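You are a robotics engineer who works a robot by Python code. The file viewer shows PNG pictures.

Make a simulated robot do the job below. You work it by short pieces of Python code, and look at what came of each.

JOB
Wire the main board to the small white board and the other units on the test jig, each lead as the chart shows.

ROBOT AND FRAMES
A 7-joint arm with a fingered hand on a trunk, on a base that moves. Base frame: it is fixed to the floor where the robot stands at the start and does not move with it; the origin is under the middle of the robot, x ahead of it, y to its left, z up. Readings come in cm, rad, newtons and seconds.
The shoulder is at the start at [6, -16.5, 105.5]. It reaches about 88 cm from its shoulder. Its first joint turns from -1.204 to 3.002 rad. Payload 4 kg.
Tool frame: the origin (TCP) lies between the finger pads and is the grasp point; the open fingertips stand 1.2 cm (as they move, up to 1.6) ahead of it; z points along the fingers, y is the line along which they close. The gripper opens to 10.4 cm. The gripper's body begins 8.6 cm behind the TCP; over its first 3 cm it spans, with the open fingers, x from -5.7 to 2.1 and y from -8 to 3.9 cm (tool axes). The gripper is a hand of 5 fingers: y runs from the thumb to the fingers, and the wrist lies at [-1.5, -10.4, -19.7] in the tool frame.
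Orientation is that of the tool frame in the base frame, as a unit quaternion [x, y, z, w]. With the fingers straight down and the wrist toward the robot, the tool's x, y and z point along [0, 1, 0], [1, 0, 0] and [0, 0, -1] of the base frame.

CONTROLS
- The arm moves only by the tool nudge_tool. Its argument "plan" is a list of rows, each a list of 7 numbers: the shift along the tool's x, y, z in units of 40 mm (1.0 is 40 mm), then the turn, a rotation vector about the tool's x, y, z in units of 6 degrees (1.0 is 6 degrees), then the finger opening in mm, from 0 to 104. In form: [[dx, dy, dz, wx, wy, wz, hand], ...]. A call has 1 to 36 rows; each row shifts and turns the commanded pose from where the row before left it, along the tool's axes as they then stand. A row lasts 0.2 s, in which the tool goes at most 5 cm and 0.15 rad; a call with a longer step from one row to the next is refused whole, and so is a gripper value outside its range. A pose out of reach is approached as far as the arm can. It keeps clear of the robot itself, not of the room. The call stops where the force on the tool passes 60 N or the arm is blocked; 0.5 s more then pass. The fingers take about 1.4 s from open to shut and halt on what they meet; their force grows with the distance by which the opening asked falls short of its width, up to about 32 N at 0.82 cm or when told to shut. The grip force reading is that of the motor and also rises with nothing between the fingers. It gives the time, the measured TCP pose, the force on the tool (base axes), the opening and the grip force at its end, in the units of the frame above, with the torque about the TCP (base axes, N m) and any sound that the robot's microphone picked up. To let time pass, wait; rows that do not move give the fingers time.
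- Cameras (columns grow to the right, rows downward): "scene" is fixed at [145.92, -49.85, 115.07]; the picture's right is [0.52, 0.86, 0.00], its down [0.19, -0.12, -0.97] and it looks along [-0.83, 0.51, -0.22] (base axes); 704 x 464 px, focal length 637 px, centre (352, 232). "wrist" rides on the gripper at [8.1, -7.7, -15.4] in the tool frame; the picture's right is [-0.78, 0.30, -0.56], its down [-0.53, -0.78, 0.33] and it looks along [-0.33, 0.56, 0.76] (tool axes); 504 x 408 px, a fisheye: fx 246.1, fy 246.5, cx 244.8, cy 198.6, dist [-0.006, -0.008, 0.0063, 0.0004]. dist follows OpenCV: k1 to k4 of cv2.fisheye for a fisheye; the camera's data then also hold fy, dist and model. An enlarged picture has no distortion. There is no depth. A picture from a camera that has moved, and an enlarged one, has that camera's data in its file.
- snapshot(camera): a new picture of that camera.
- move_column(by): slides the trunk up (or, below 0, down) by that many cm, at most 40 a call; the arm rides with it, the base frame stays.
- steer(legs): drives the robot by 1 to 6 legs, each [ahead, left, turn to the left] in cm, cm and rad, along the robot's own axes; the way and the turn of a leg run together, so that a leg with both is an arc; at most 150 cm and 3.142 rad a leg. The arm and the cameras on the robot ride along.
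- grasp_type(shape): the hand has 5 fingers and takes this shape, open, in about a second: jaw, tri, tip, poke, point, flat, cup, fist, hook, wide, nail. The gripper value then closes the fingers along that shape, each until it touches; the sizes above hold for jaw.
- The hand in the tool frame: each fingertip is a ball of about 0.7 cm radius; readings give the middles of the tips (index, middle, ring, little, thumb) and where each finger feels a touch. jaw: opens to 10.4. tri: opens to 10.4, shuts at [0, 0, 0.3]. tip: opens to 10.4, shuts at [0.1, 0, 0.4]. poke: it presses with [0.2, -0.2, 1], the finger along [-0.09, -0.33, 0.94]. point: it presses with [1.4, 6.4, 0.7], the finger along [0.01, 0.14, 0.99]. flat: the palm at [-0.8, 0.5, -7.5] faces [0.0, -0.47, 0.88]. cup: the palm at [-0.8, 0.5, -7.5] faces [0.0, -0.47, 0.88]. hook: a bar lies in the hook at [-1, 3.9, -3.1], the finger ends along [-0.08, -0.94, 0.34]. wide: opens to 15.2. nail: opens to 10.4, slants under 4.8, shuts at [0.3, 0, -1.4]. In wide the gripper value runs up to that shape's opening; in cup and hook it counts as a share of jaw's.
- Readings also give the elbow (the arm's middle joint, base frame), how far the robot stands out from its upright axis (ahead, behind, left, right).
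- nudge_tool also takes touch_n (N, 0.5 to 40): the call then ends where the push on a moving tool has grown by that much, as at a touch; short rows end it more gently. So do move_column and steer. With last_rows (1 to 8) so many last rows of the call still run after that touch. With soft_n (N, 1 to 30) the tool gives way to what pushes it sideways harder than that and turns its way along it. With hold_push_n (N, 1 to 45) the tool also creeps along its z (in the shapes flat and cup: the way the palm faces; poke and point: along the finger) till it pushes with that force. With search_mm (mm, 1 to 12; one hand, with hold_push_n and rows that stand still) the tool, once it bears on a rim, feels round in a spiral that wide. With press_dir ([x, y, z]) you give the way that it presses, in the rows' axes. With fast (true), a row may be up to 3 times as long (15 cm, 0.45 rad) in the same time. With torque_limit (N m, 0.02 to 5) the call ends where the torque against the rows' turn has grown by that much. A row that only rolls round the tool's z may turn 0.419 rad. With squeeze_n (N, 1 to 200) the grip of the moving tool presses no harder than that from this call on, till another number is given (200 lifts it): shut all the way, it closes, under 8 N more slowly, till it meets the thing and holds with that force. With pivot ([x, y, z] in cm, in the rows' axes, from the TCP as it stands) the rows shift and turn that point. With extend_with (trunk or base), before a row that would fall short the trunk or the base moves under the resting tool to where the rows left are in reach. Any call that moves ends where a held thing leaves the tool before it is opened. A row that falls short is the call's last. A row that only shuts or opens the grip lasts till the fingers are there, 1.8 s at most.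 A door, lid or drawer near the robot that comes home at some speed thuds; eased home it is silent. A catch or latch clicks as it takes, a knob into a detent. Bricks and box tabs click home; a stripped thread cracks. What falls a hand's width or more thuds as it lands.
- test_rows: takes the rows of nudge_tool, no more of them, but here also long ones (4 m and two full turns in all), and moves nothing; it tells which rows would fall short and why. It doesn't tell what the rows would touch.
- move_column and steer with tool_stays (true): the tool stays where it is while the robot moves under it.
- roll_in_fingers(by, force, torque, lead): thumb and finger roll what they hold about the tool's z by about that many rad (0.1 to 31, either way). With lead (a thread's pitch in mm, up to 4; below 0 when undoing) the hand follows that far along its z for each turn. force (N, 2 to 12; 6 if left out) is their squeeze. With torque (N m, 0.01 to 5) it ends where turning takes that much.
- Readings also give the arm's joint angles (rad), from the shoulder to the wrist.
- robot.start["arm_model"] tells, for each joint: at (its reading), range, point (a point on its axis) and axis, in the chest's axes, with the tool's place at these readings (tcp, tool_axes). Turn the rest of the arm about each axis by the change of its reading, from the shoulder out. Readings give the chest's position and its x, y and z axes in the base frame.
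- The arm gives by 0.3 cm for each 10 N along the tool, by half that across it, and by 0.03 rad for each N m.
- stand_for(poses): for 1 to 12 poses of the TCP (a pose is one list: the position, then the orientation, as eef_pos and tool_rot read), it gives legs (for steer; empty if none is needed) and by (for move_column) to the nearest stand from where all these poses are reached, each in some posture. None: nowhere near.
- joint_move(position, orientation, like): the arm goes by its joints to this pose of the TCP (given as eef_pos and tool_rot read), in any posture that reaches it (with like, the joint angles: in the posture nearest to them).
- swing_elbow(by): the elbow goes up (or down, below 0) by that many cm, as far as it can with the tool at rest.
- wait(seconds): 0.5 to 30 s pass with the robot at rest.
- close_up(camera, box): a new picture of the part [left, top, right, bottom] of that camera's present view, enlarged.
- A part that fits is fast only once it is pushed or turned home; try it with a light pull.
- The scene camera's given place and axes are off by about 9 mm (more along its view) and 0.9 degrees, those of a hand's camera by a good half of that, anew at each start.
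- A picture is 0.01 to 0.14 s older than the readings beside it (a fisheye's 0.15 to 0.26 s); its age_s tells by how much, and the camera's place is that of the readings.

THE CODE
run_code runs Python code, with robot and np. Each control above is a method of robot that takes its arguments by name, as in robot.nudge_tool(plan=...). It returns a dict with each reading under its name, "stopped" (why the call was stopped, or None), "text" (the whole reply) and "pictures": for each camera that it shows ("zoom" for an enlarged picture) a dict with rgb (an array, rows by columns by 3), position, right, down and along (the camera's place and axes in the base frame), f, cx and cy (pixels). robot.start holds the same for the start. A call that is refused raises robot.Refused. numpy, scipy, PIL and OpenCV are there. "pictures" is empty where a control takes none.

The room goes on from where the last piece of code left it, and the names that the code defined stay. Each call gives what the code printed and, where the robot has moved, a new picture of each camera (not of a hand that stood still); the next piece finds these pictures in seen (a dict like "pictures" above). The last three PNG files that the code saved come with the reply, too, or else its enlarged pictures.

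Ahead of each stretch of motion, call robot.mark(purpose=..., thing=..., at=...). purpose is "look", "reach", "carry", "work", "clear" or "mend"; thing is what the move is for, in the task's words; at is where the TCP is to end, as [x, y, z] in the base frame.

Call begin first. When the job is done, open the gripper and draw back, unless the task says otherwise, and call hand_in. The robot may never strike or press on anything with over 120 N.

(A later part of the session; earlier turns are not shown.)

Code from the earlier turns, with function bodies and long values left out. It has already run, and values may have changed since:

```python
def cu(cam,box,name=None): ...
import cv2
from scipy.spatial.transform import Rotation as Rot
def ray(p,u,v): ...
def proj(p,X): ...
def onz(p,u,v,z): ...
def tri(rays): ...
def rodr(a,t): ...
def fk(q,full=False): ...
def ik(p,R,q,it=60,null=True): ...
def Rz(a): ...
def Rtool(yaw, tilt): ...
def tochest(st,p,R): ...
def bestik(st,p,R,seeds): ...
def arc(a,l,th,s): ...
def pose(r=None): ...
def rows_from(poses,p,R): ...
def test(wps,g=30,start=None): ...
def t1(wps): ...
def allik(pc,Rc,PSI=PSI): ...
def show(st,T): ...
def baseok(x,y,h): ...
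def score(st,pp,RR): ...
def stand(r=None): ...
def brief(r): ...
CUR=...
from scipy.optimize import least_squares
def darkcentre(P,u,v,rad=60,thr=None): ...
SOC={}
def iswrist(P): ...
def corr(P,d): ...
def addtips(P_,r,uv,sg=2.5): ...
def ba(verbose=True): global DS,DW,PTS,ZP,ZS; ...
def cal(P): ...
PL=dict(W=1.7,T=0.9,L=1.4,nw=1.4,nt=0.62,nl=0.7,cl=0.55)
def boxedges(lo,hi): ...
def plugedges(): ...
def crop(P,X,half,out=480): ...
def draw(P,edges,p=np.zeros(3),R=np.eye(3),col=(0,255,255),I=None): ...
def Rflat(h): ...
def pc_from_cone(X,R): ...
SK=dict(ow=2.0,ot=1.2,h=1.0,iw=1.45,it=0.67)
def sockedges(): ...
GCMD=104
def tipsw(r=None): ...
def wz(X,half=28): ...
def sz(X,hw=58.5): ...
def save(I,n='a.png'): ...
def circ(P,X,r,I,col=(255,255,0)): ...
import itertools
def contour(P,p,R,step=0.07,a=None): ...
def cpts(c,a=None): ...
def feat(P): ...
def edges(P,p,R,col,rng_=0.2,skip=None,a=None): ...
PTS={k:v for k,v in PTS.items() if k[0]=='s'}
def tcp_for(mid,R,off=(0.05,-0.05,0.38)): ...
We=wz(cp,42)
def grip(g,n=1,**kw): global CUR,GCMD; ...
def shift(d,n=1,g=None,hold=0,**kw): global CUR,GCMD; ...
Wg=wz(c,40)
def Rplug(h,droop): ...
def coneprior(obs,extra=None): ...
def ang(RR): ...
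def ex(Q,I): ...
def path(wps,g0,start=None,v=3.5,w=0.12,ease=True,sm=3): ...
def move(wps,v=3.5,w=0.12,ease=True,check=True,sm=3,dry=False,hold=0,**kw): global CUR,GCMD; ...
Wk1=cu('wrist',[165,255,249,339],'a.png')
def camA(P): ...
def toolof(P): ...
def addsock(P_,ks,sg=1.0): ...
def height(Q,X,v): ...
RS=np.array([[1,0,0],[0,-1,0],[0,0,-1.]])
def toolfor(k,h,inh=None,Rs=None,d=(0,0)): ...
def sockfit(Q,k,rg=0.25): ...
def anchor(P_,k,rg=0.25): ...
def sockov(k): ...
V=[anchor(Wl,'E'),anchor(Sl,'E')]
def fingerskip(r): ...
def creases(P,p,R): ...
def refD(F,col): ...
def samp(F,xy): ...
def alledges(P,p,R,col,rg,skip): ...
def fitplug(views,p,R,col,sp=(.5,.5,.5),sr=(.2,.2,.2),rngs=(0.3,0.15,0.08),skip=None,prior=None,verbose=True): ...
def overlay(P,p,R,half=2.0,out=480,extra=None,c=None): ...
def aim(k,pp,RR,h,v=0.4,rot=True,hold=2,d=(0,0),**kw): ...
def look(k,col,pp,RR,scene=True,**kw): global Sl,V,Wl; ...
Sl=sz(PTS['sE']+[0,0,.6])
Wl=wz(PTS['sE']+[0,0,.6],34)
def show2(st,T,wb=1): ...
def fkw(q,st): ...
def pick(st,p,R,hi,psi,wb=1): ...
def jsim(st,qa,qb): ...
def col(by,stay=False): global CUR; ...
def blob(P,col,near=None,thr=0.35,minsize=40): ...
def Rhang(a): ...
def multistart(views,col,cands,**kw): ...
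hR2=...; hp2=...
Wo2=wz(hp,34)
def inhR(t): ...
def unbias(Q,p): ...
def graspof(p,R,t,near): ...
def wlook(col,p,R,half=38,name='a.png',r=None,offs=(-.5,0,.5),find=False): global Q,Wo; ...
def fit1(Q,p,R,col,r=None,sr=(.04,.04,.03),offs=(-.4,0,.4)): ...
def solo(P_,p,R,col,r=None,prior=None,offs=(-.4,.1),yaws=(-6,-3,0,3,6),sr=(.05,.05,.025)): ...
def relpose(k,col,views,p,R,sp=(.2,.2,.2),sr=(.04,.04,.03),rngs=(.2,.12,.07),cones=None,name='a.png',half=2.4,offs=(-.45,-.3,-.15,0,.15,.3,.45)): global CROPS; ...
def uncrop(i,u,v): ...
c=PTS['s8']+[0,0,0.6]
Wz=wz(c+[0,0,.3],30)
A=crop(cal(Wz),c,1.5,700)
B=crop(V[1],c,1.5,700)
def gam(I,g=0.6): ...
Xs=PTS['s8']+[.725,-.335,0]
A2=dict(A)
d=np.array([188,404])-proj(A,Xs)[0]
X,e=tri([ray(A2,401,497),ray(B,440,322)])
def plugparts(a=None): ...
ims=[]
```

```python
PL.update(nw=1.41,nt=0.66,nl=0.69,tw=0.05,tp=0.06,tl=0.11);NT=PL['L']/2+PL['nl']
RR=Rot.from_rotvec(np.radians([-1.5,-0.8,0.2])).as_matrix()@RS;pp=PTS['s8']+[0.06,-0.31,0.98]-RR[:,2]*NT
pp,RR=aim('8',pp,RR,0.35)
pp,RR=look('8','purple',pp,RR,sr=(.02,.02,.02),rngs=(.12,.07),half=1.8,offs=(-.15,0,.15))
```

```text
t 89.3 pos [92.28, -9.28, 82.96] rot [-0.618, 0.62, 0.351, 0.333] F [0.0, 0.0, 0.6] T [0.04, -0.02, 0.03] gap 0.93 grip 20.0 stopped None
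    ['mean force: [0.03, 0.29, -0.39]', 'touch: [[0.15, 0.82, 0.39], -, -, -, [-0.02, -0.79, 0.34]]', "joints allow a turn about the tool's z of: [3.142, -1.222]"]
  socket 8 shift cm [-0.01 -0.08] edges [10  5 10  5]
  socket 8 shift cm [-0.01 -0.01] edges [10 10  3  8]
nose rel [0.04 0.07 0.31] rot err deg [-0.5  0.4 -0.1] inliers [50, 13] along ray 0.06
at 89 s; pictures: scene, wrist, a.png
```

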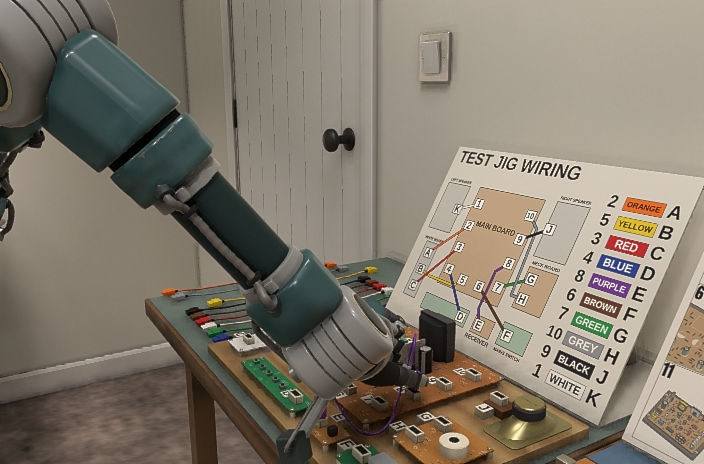

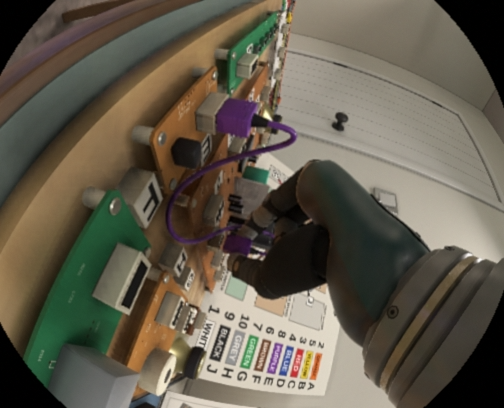

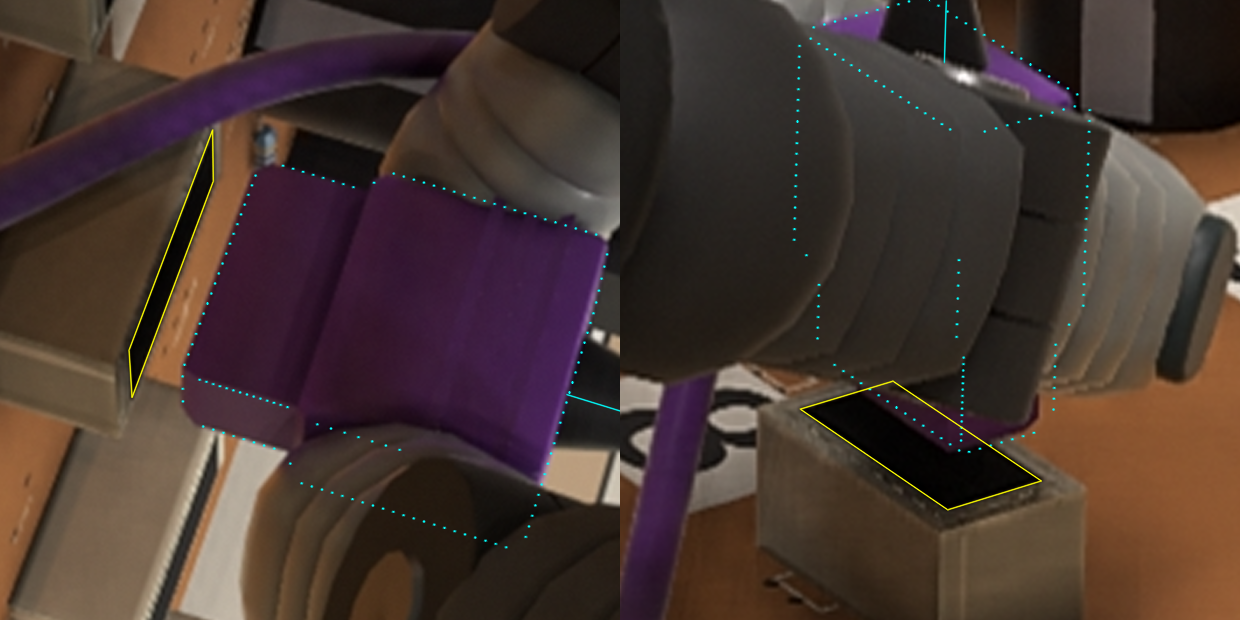

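```python
def peek(k,half=1.6,scene=True,name='a.png'):
    c=PTS['s'+k]+[0,0,.6];ims=[gam(crop(cal(wz(c,30)),c,half,480)['rgb'],.7)]
    if scene:ims.append(gam(crop(cal(sz(c)),c,half*1.3,480)['rgb'],.7))
    save(np.hstack(ims),name)
robot.mark(purpose='work',thing='purple plug into socket 8',at=(pose()[0]-[0,0,1]).tolist())
z0=pose()[0][2]
shift([-0.04,0,-0.2],1)
shift([0,0,-0.8],7,touch_n=5);print(pose()[0][2]-z0);peek('8')
```

```text
t 90.0 pos [92.15, -9.32, 82.83] rot [-0.618, 0.62, 0.351, 0.333] F [0.1, 0.4, 0.9] T [0.0, 0.01, -0.04] gap 0.92 grip 19.8 stopped None
    ['touch: [[0.09, 0.87, 0.37], -, -, -, [0.07, -0.76, 0.28]]', "joints allow a turn about the tool's z of: [3.142, -1.222]"]
t 92.0 pos [92.09, -9.31, 82.33] rot [-0.618, 0.62, 0.351, 0.332] F [-1.4, 0.7, 1.5] T [-0.04, -0.01, 0.0] gap 0.76 grip 20.6 stopped stopped in row 7: the force on the tool changed by as much as was asked; the commanded pose now lies on the row's line, as far along as the tool got
    ['touch: [[0.11, 0.88, 0.46], -, -, -, [-0.23, -0.83, 0.28]]', "joints allow a turn about the tool's z of: [3.142, -1.222]", "stopped in row 7: the force on the tool changed by as much as was asked; the commanded pose now lies on the row's line, as far along as the tool got"]
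-0.6299999999999955
at 92 s; pictures: scene, wrist, a.png
```

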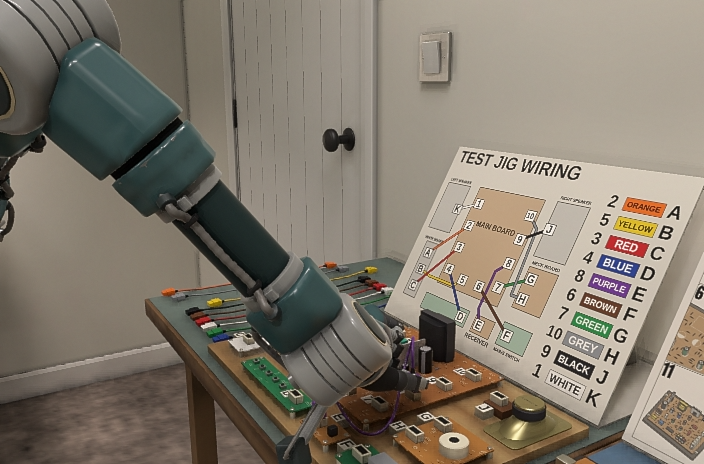

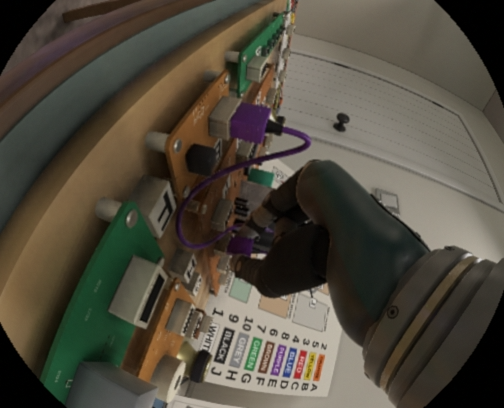

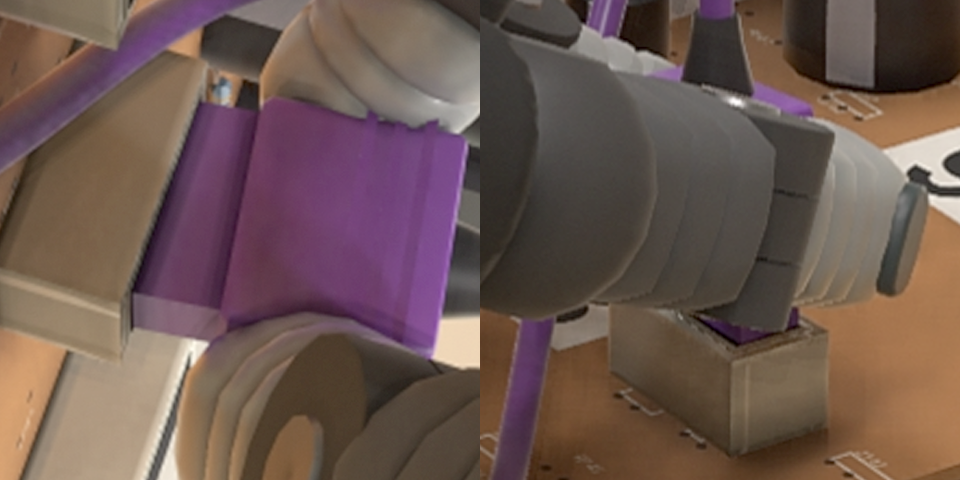

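```python
robot.mark(purpose='mend',thing='purple plug into socket 8',at=(pose()[0]+[0,0,.5]).tolist())
shift([0,0,0.55],3,hold=2)
RRg=Rot.from_rotvec(np.radians([0,-6,0])).as_matrix()@RS
pp,RR=look('8','purple',PTS['s8']+[0,0,0.25]-RRg[:,2]*NT,RRg,sr=(.04,.1,.04),rngs=(.2,.12,.07),half=1.8,offs=(-.15,0,.15))
```

```text
t 93.0 pos [92.11, -9.06, 82.8] rot [-0.618, 0.62, 0.351, 0.333] F [-0.6, 0.7, 0.1] T [0.01, 0.0, -0.02] gap 0.59 grip 19.9 stopped None
    ['mean force: [-0.19, 0.08, -0.53]', 'touch: [[-0.04, 0.78, 0.4], -, -, -, [-0.06, -0.74, 0.28]]', "joints allow a turn about the tool's z of: [3.142, -1.222]"]
  socket 8 shift cm [ 0.04 -0.01] edges [10  6 10  5]
  socket 8 shift cm [-0.01 -0.01] edges [10 10  5  9]
nose rel [0.05 0.2  0.3 ] rot err deg [-1.8 -5.5  0.4] inliers [63, 13] along ray 0.19
at 93 s; pictures: scene, wrist, a.png
```

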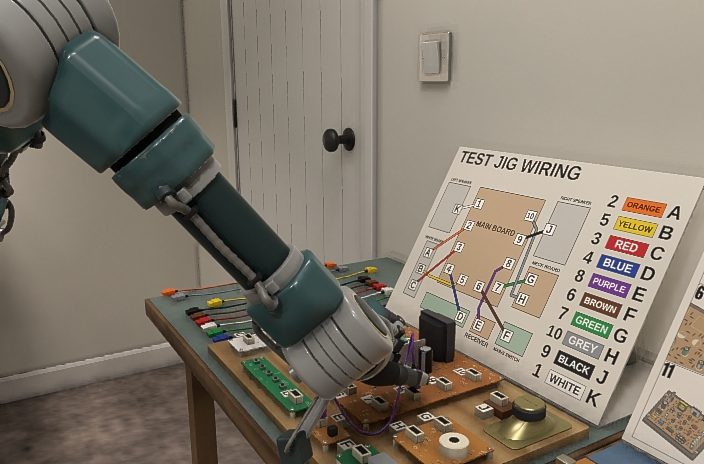

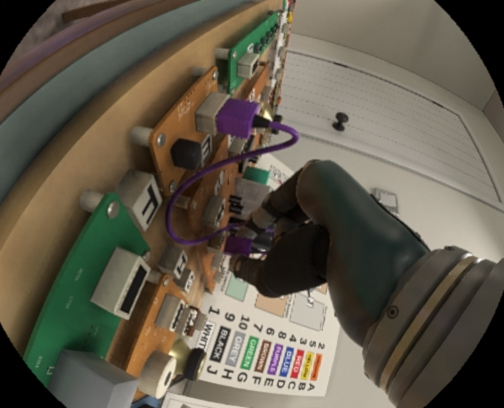

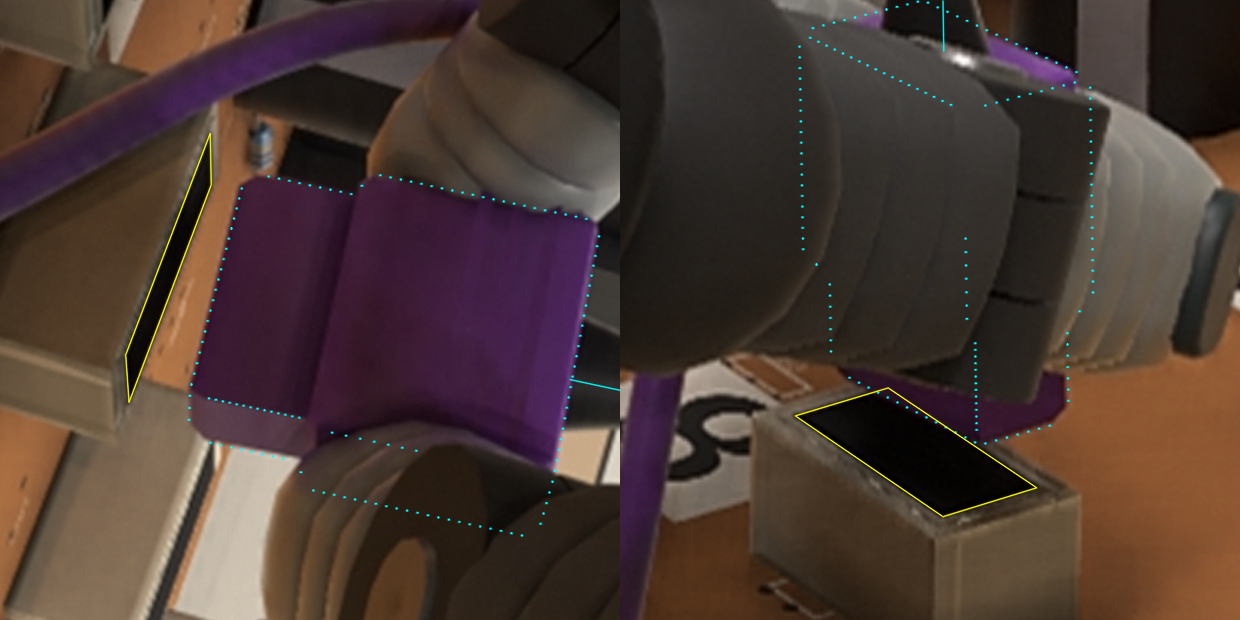

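```python
def inhand(pp,RR):
    Q=V[0];Qc=cal(Wl);c=camA(Q).T@(pp-Q['position']);uv=proj(Q,pp)[0];o,d=ray(Qc,*uv);X=o+d*np.linalg.norm(c);tp,tR=toolof(Wl);return tR.T@(X-tp),tR.T@RR
print(inhand(pp,RR))
pp,RR=aim('8',pp,RR,0.2,d=(-0.02,0),w=0.03)
pp,RR=look('8','purple',pp,RR,sr=(.03,.04,.03),rngs=(.15,.1,.07),half=1.8,offs=(-.15,0,.15))
```

```text
(array([-0.11, -0.08,  0.36]), array([[-0.1 ,  0.51,  0.86],
       [-0.99,  0.  , -0.12],
       [-0.06, -0.86,  0.5 ]]))
t 94.3 pos [92.1, -9.38, 82.71] rot [-0.592, 0.631, 0.389, 0.316] F [0.7, 0.7, -0.9] T [0.0, -0.04, 0.01] gap 0.53 grip 20.2 stopped None
    ['mean force: [-0.25, 0.04, 0.12]', 'touch: [[-0.03, 0.76, 0.44], -, -, -, [-0.13, -0.93, 0.29]]', "joints allow a turn about the tool's z of: [2.967, -1.396]"]
  socket 8 shift cm [ 0.05 -0.08] edges [ 4  0 10  0]
  socket 8 shift cm [-0.02 -0.01] edges [1 3 1 0]
nose rel [ 0.09 -0.06  0.17] rot err deg [ 0.8 -1.   1.2] inliers [52, 19] along ray -0.1
at 94 s; pictures: scene, wrist, a.png
```

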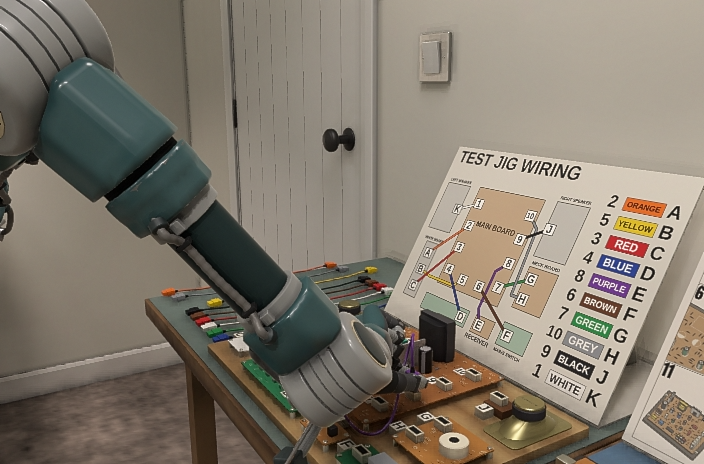

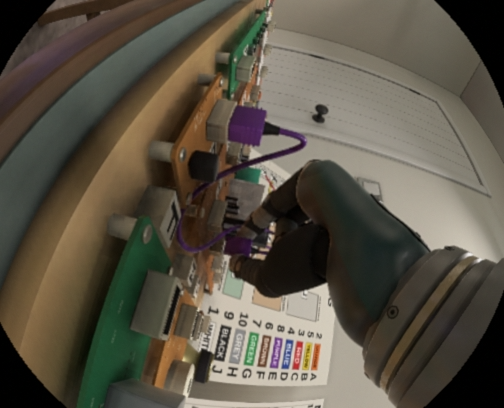

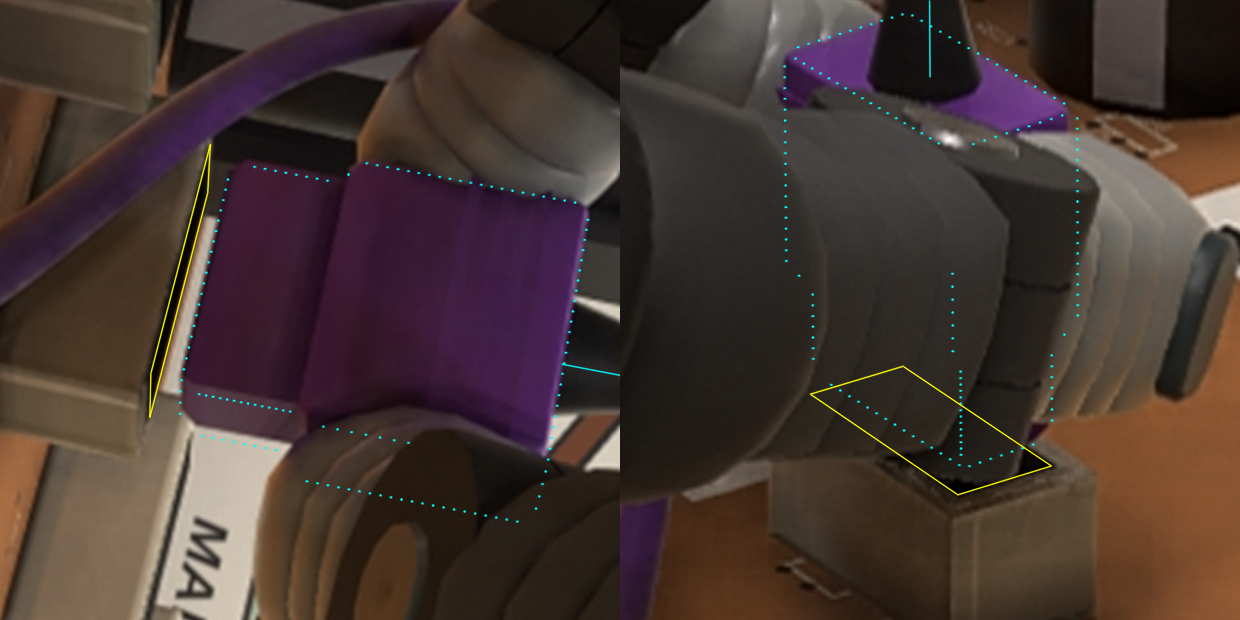

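```python
robot.mark(purpose='work',thing='purple plug into socket 8',at=(pose()[0]-[0,0,.9]).tolist())
z0=pose()[0][2]
shift([-0.1,0.04,-0.05],1)
shift([0,0,-0.7],7,touch_n=4);print(pose()[0][2]-z0);peek('8')
```

```text
t 94.6 pos [92.09, -9.38, 82.71] rot [-0.592, 0.631, 0.389, 0.316] F [0.0, 0.3, 0.6] T [-0.01, 0.04, -0.04] gap 0.52 grip 19.8 stopped None
    ['touch: [[-0.03, 0.66, 0.46], -, -, -, [-0.12, -0.84, 0.4]]', "joints allow a turn about the tool's z of: [2.967, -1.396]"]
t 96.5 pos [92.12, -9.39, 82.37] rot [-0.592, 0.631, 0.39, 0.315] F [-0.5, -0.3, 1.0] T [-0.03, 0.02, 0.0] gap 0.53 grip 20.1 stopped stopped in row 7: the force on the tool changed by as much as was asked; the commanded pose now lies on the row's line, as far along as the tool got
    ['touch: [[0.0, 0.67, 0.32], -, -, -, [-0.32, -0.86, 0.31]]', "joints allow a turn about the tool's z of: [2.793, -1.396]", "stopped in row 7: the force on the tool changed by as much as was asked; the commanded pose now lies on the row's line, as far along as the tool got"]
-0.3399999999999892
at 97 s; pictures: scene, wrist, a.png
```

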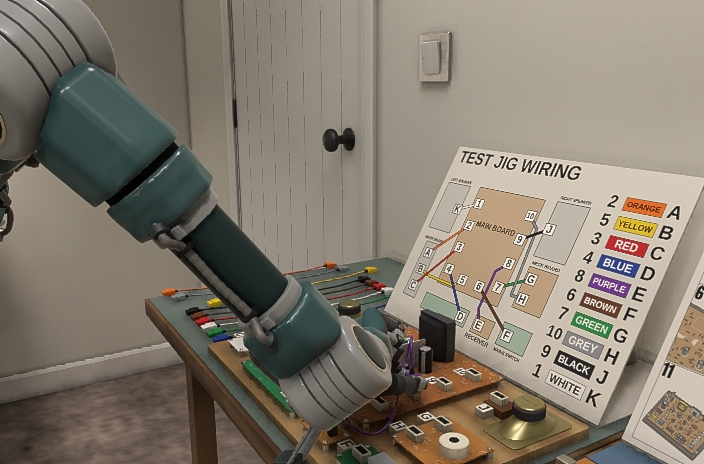

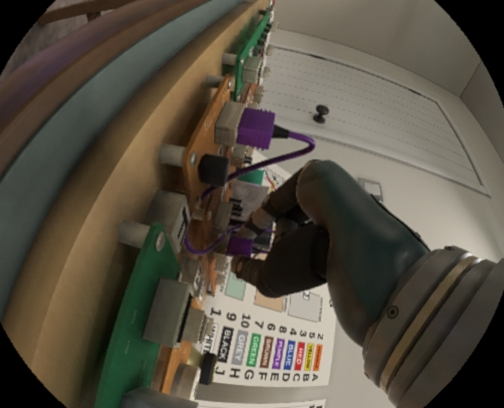

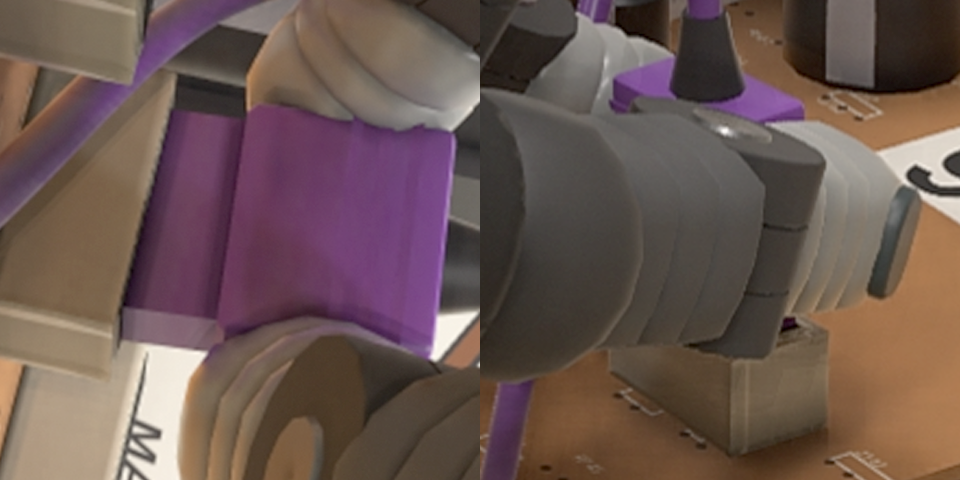

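```python
shift([0.12,0.02,-1.15],10,touch_n=14);print(pose()[0][2]-z0);peek('8')
```

```text
t 98.9 pos [92.16, -9.4, 81.73] rot [-0.59, 0.63, 0.393, 0.317] F [-1.9, -1.1, 11.1] T [0.04, 0.07, -0.09] gap 0.44 grip 19.7 stopped None
    ['touch: [[-0.12, 0.73, 0.45], -, -, -, [-0.72, -0.66, 0.2]]', "joints allow a turn about the tool's z of: [2.793, -1.571]"]
-0.9799999999999898
at 99 s; pictures: scene, wrist, a.png
```

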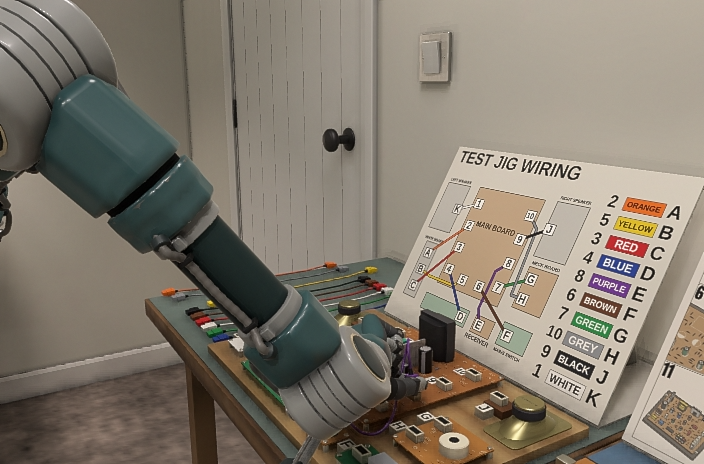

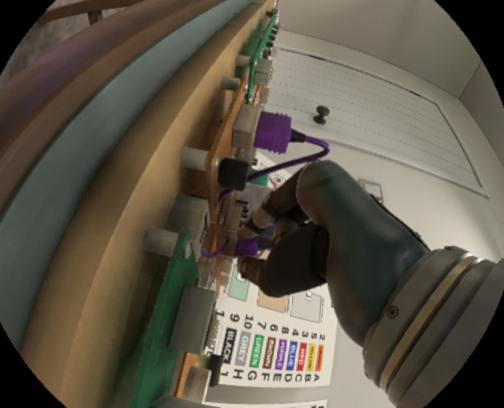

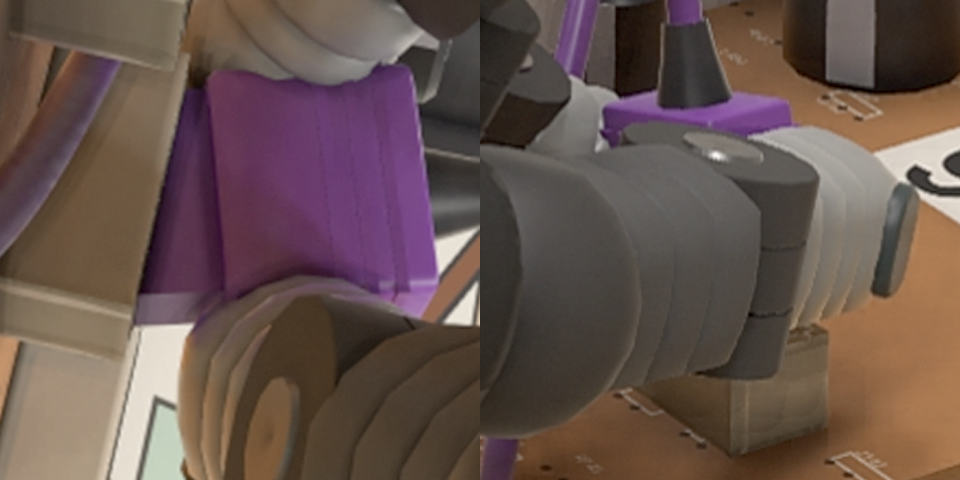

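```python
robot.mark(purpose='mend',thing='purple plug into socket 8',at=(pose()[0]+[0,0,1.2]).tolist())
shift([-0.1,0,1.7],5,hold=1)
print(CUR['fingertips']);peek('8',half=2.0,name='b.png')
RRg=Rot.from_rotvec(np.radians([0,-12,0])).as_matrix()@RS
pp,RR=look('8','purple',PTS['s8']+[0,0,0.45]-RRg[:,2]*NT,RRg,sr=(.05,.15,.05),rngs=(.2,.12,.07),half=2.0,offs=(-.3,-.15,0,.15,.3));print(inhand(pp,RR))
```

```text
t 100.2 pos [92.07, -9.31, 83.01] rot [-0.592, 0.632, 0.389, 0.315] F [-0.4, -0.3, -0.4] T [-0.01, -0.02, 0.0] gap 0.43 grip 19.8 stopped None
    ['touch: [[0.18, 0.72, 0.51], -, -, -, [-0.26, -0.68, 0.3]]', "joints allow a turn about the tool's z of: [2.967, -1.396]"]
[[0.17, 1.1, 0.47], [-0.87, -0.19, -5.84], [-2.48, -0.39, -6.5], [-3.7, -0.54, -7.06], [-0.35, -1.2, 0.31]]
  socket 8 shift cm [ 0.2  -0.21] edges [ 2  0 10  0]
  socket 8 shift cm [-0.01 -0.01] edges [10 10  4  0]
nose rel [0.07 0.23 0.2 ] rot err deg [-4.9 -5.6 -0.7] inliers [51, 11] along ray 0.23
(array([-0.33,  0.08,  0.61]), array([[-0.18,  0.43,  0.89],
       [-0.98,  0.03, -0.21],
       [-0.12, -0.9 ,  0.41]]))
at 100 s; pictures: scene, wrist, b.png, a.png
```

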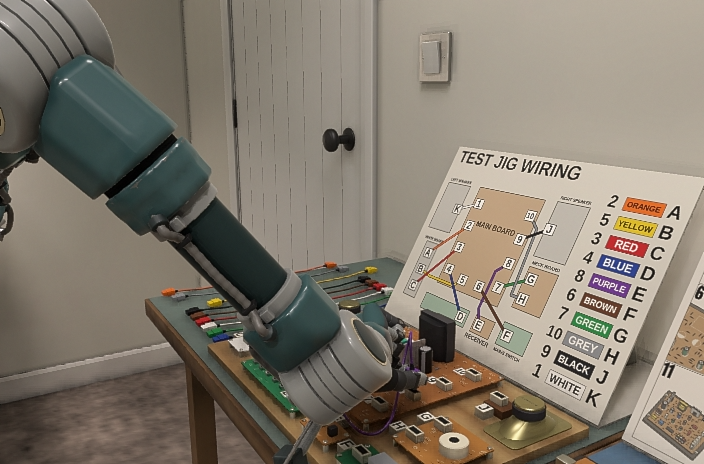

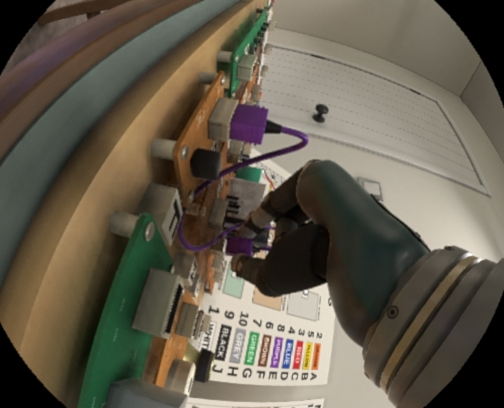

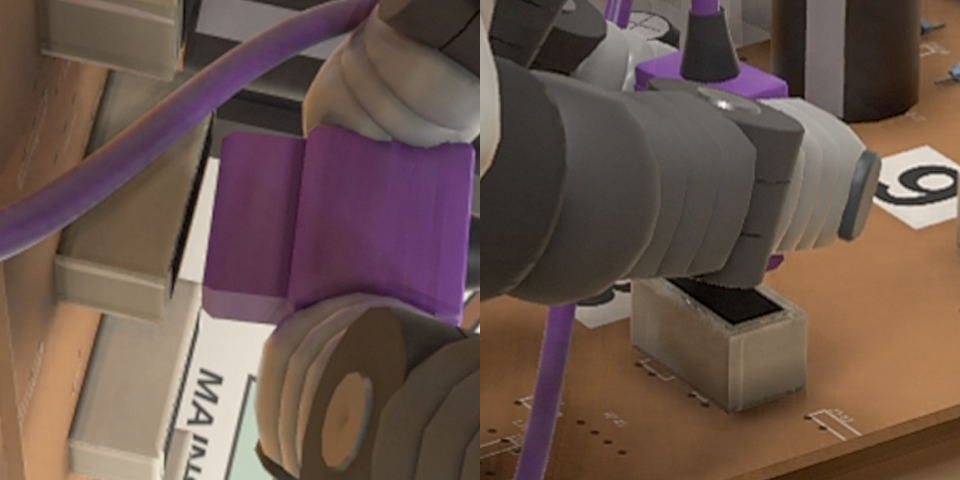

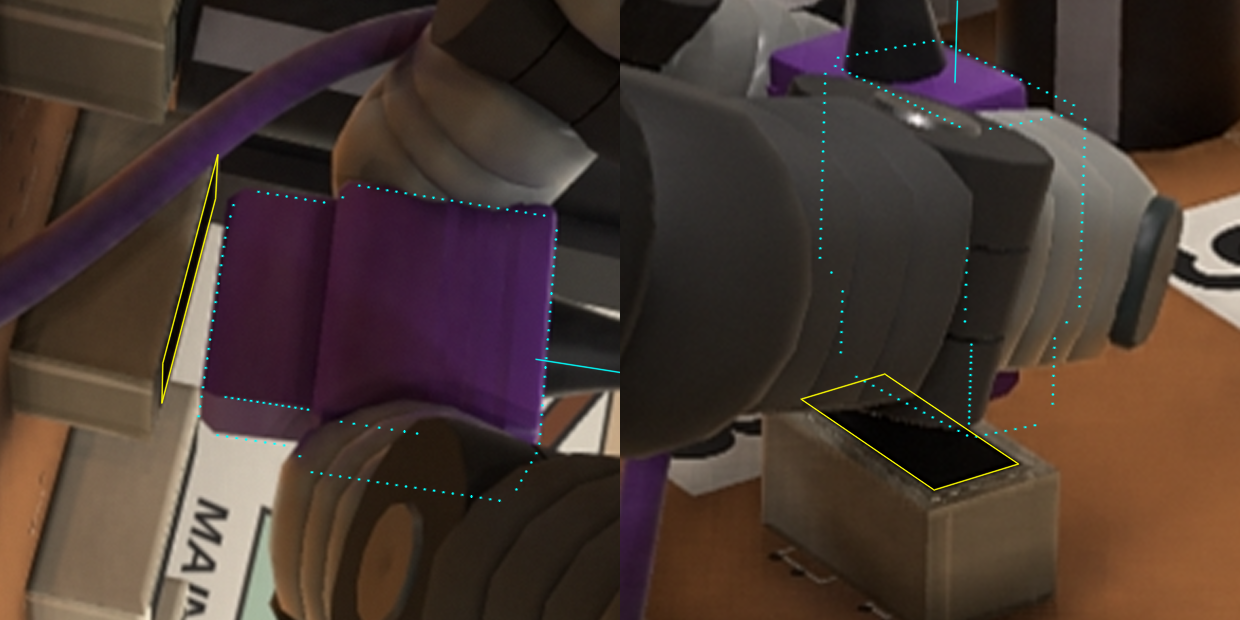

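```python
def sockmodel(Q,k,a=None):
    a=a or SK;X=PTS['s'+k];s=np.sign(Q['position']-X);sx,sy=s[0],s[1];w,t,h=a['ow']/2,a['ot']/2,a['h'];iw,it=a['iw']/2,a['it']/2;b=0.015
    E=[((-sx*(w-b),sy*(t-b),-.1),(-sx*(w-b),sy*(t-b),-h+.1),0),((sx*(w-b),-sy*(t-b),-.1),(sx*(w-b),-sy*(t-b),-h+.1),0),((sx*(w-b),sy*(t-b),-.1),(sx*(w-b),sy*(t-b),-h+.1),2)]
    for p,q in [((-iw,-it),(iw,-it)),((iw,-it),(iw,it)),((iw,it),(-iw,it)),((-iw,it),(-iw,-it))]:E.append(((*p,0),(*q,0),1))
    pts=[];ns=[];ty=[];eid=[];cen=proj(Q,X)[0]
    for i,(p,q,typ) in enumerate(E):
        A,B=proj(Q,X+np.array([p,q]));d=B-A;n=np.array([d[1],-d[0]])/np.linalg.norm(d)
        if n@((A+B)/2-(cen if typ==1 else proj(Q,X-[0,0,.4])[0]))<0:n=-n
        for u in np.linspace(.12,.88,10):pts.append(A+u*d);ns.append(n);ty.append(typ);eid.append(i)
    return np.array(pts),np.array(ns),np.array(ty),np.array(eid)
def sockfit(Q,k,rg=0.25,a=None,verbose=False):
    X=PTS['s'+k];F=feat(Q);sc=Q['f']/((X-Q['position'])@Q['along']);pts,ns,ty,eid=sockmodel(Q,k,a);e=0.022*sc
    def resp(q):
        n=ns.reshape((len(ns),)+(1,)*(q.ndim-2)+(2,));o,i=samp(F,q+n*e),samp(F,q-n*e);t=ty.reshape((-1,)+(1,)*(q.ndim-2))
        dark=np.clip((o-i)[...,3],0,0.3)*(i[...,3]<0.35*np.log(3*62));g=np.clip(np.linalg.norm(o-i,axis=-1),0,0.2)
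        return np.where(t==1,dark,np.where(t==0,g,0.4*g))
    r=int(rg*sc);G=np.array([[i,j] for i in range(-r,r+1) for j in range(-r,r+1)],float)
    S=resp(pts[:,None]+G[None]).sum(0)*np.exp(-0.5*(G**2).sum(1)/(0.45*sc)**2);d=G[S.argmax()]
    s=np.linspace(-.05,.05,21)*sc;Rr=resp((pts+d)[:,None]+s[None,:,None]*ns[:,None]);w=Rr**4;off=(w*s).sum(1)/(w.sum(1)+1e-12);ok=(Rr.max(1)>np.where(ty==1,0.12,0.06))&(ty<2)
    x=least_squares(lambda x:np.r_[(ns@x-off)[ok],x*0.3],np.zeros(2),loss='cauchy',f_scale=0.02*sc).x
    if verbose:print([round(float(np.median((off-ns@x)[ok&(eid==i)]))/sc,3) if (ok&(eid==i)).any() else None for i in range(7)])
    return d+x,np.array([(ok&(eid==i)).sum() for i in range(7)]),sc
for k in ('7','F','H','6','J','D'):print(k,sockfit(cal(SOC[k][0]),k,verbose=True)[:2])
for k in ('F','H','7'):print(k,sockfit(cal(Wk1),k,verbose=True)[:2])
print(sockfit(cal(Wz),'8',verbose=True))
```

```text
[np.float64(-0.0), np.float64(0.002), None, np.float64(-0.002), np.float64(-0.009), np.float64(-0.002), np.float64(-0.01)]
7 (array([-0.48, -0.32]), array([10, 10,  0, 10, 10, 10, 10]))
[np.float64(0.006), np.float64(0.005), None, np.float64(0.0), np.float64(-0.004), np.float64(0.004), np.float64(-0.007)]
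F (array([-0.93, -0.31]), array([10,  5,  0, 10, 10, 10, 10]))
[np.float64(0.003), np.float64(0.0), None, np.float64(-0.002), np.float64(-0.005), np.float64(0.002), np.float64(-0.01)]
H (array([-0.51, -0.38]), array([10, 10,  0, 10, 10, 10, 10]))
[np.float64(0.006), np.float64(0.004), None, np.float64(-0.002), np.float64(-0.008), np.float64(-0.001), np.float64(-0.012)]
6 (array([-0.22, -0.24]), array([10, 10,  0, 10, 10, 10, 10]))
[np.float64(-0.0), np.float64(-0.004), None, np.float64(-0.002), np.float64(-0.008), np.float64(-0.002), np.float64(-0.011)]
J (array([-0.53, -0.11]), array([10, 10,  0, 10, 10, 10, 10]))
[np.float64(0.006), np.float64(0.009), None, np.float64(0.002), np.float64(-0.01), np.float64(-0.001), np.float64(-0.007)]
D (array([-0.17,  0.05]), array([10, 10,  0, 10, 10, 10, 10]))
[np.float64(0.012), np.float64(0.003), None, np.float64(-0.048), np.float64(-0.04), np.float64(-0.005), np.float64(-0.023)]
F (array([ 0.08, -0.24]), array([10, 10,  0, 10,  5, 10,  9]))
[np.float64(-0.01), np.float64(-0.003), None, np.float64(0.003), np.float64(-0.011), None, None]
H (array([ 1.72, -0.19]), array([10, 10,  0, 10,  9,  0,  0]))
[np.float64(0.026), np.float64(0.011), None, np.float64(-0.002), np.float64(0.003), None, None]
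7 (array([ 1.76, -0.76]), array([10, 10,  0, 10,  8,  0,  0]))
[np.float64(-0.002), np.float64(-0.0), None, np.float64(-0.001), np.float64(-0.002), np.float64(-0.003), np.float64(-0.0)]
(array([14.92, -9.33]), array([10, 10,  0,  9, 10, 10,  4]), np.float64(93.90685123643453))
at 100 s; pictures: none, as the robot has not moved
```

```python
V=[anchor(Wl,'8',0.3),anchor(Sl,'8')]
RRg=Rot.from_rotvec(np.radians([0,-7,0])).as_matrix()@RS
pp,RR=relpose('8','purple',V,PTS['s8']+[0,-.15,0.35]-RRg[:,2]*NT,RRg,sr=(.05,.15,.04),rngs=(.2,.12,.07),half=2.3,offs=(-.45,-.3,-.15,0,.15));print(inhand(pp,RR))
```

```text
socket 8 shift cm [ 0.19 -0.2 ] edges [ 4 10  0 10 10 10  6]
  socket 8 shift cm [-0.01 -0.01] edges [10 10  0 10 10  6  0]
nose rel [0.04 0.27 0.21] rot err deg [-1.9 -4.7 -0.5] inliers [48, 8] along ray 0.39
(array([-0.33,  0.08,  0.59]), array([[-0.17,  0.47,  0.86],
       [-0.98,  0.02, -0.2 ],
       [-0.11, -0.88,  0.46]]))
at 100 s; pictures: a.png
```

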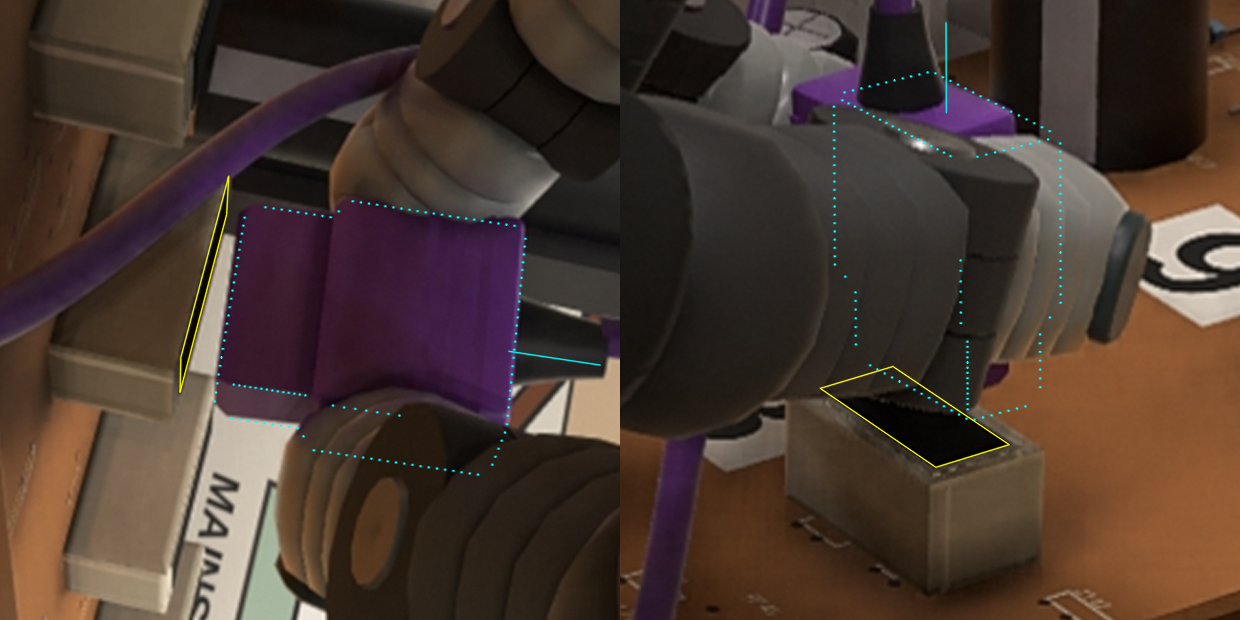

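```python
def rest(s=0.5):
    global CUR
    CUR=robot.wait(seconds=s);brief(CUR)
rest()
pp,RR=look('8','purple',PTS['s8']+[0,-.2,0.45]-RRg[:,2]*NT,RRg,sr=(.05,.15,.04),rngs=(.2,.12,.07),half=2.3,offs=(-.3,-.15,0,.15));print(inhand(pp,RR))
```

```text
t 100.7 pos [92.05, -9.29, 82.97] rot [-0.592, 0.632, 0.389, 0.315] F [0.3, -0.5, 0.3] T [0.05, -0.02, 0.04] gap 0.43 grip 19.7 stopped None
    ['mean force: [-0.18, 0.07, 0.22]', 'touch: [[0.12, 0.8, 0.46], -, -, -, [-0.23, -0.74, 0.3]]']
  socket 8 shift cm [-0.06 -0.14] edges [ 5 10  0 10 10 10  7]
  socket 8 shift cm [-0.01 -0.01] edges [10 10  0 10 10  6  0]
nose rel [0.07 0.   0.42] rot err deg [ 1.5 -5.5  1.3] inliers [34, 20] along ray 0.11
(array([-0.2 , -0.05,  0.29]), array([[-0.19,  0.52,  0.83],
       [-0.98, -0.02, -0.21],
       [-0.09, -0.85,  0.51]]))
at 101 s; pictures: scene, wrist, a.png
```

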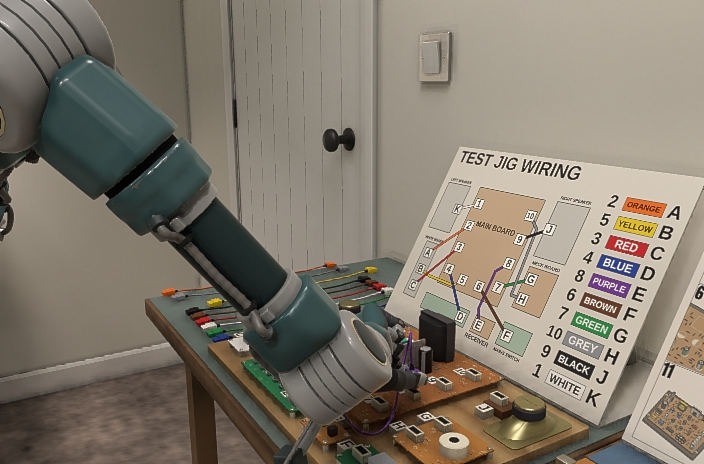

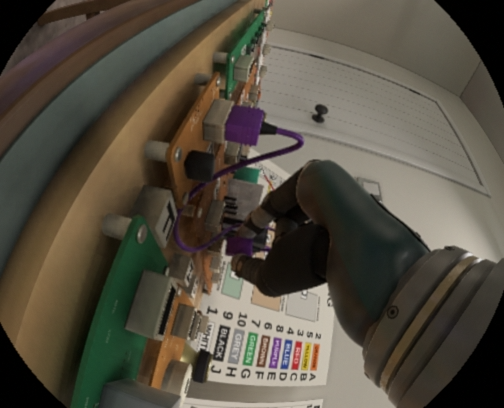

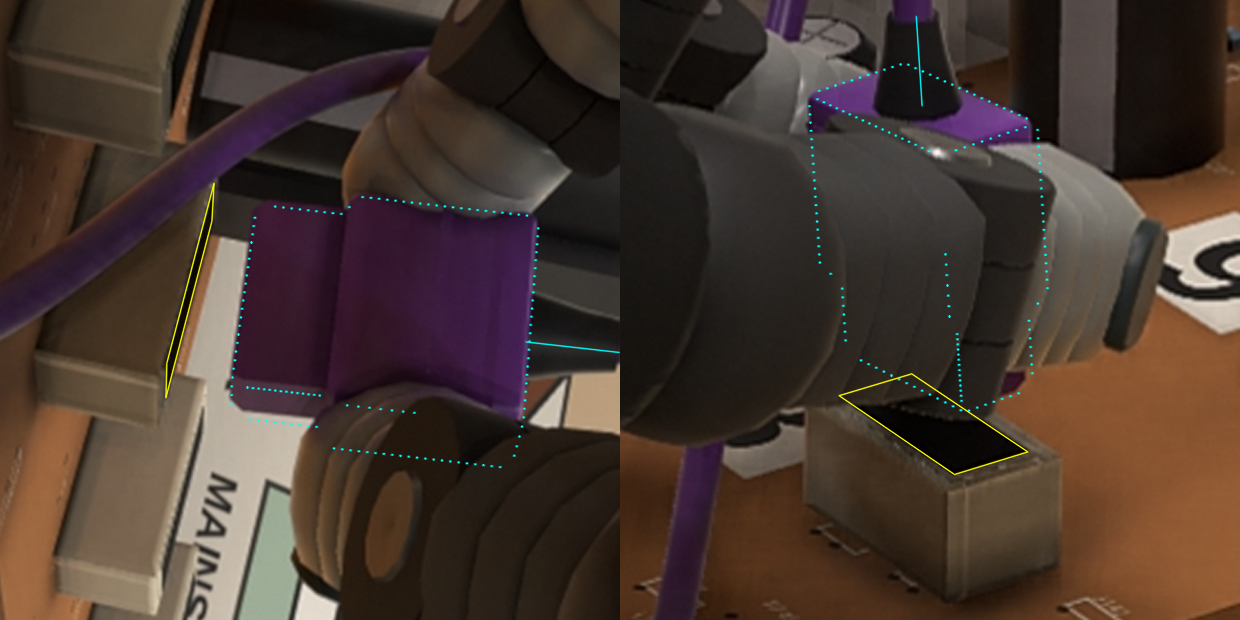

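```python
c=PTS['s8']+[0,0,0.5];A=crop(V[0],c,1.35,800);I=gam(A['rgb'],.55);I2=I.copy()
draw(A,sockedges(),PTS['s8'],col=(255,255,0),I=I2);draw(A,plugedges(),pp,RR,I=I2);save(np.hstack([I,I2]))
```

```text
at 101 s; pictures: a.png
```

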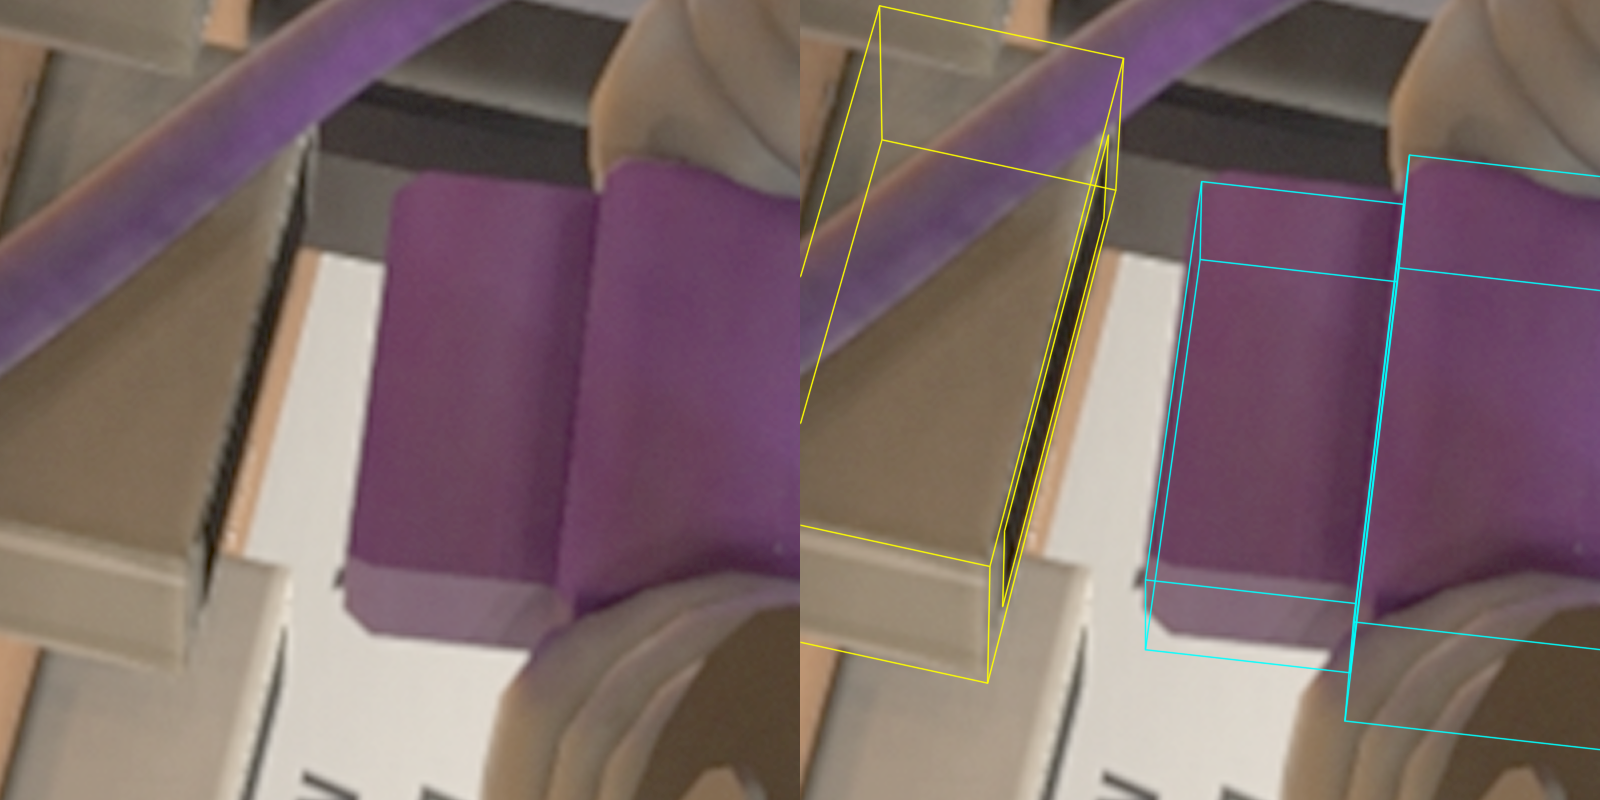

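```python
robot.mark(purpose='work',thing='purple plug into socket 8',at=(pose()[0]-[0,0,1.1]).tolist())
def seq(steps,**kw):
    """steps: (shift in base axes, turn in degrees about base axes through the nose, rows)"""
    global CUR
    p,R=pose();p0,R0_=p,R;ps=[];piv=kw.pop('piv',np.array([0,0,-1.4]))
    for d,w,n in steps:
        for i in range(n):
            dR=Rot.from_rotvec(np.radians(w)/n).as_matrix() if w is not None else np.eye(3);c=p+piv
            p=c+dR@(p-c)+np.array(d,float)/n;R=dR@R;ps.append((p,R,GCMD))
    CUR=robot.nudge_tool(plan=rows_from(ps,p0,R0_),**kw);brief(CUR);return CUR
z0=pose()[0][2]
seq([([0,0.03,-0.6],None,3),([-0.22,0,-0.08],None,2),([-0.05,0,-0.25],[0,3,0],3),([0,0,0],None,3)])
print(pose()[0][2]-z0);peek('8')
```

```text
t 103.1 pos [91.96, -9.35, 82.16] rot [-0.579, 0.641, 0.406, 0.298] F [3.5, -0.2, 5.2] T [0.01, -0.02, -0.05] gap 0.41 grip 20.2 stopped None
    ['mean force: [2.4, -0.26, 4.95]', 'touch: [[-0.04, 0.79, 0.42], -, -, -, [-0.54, -0.66, 0.28]]', "joints allow a turn about the tool's z of: [2.793, -1.571]"]
-0.8100000000000023
at 103 s; pictures: scene, wrist, a.png
```

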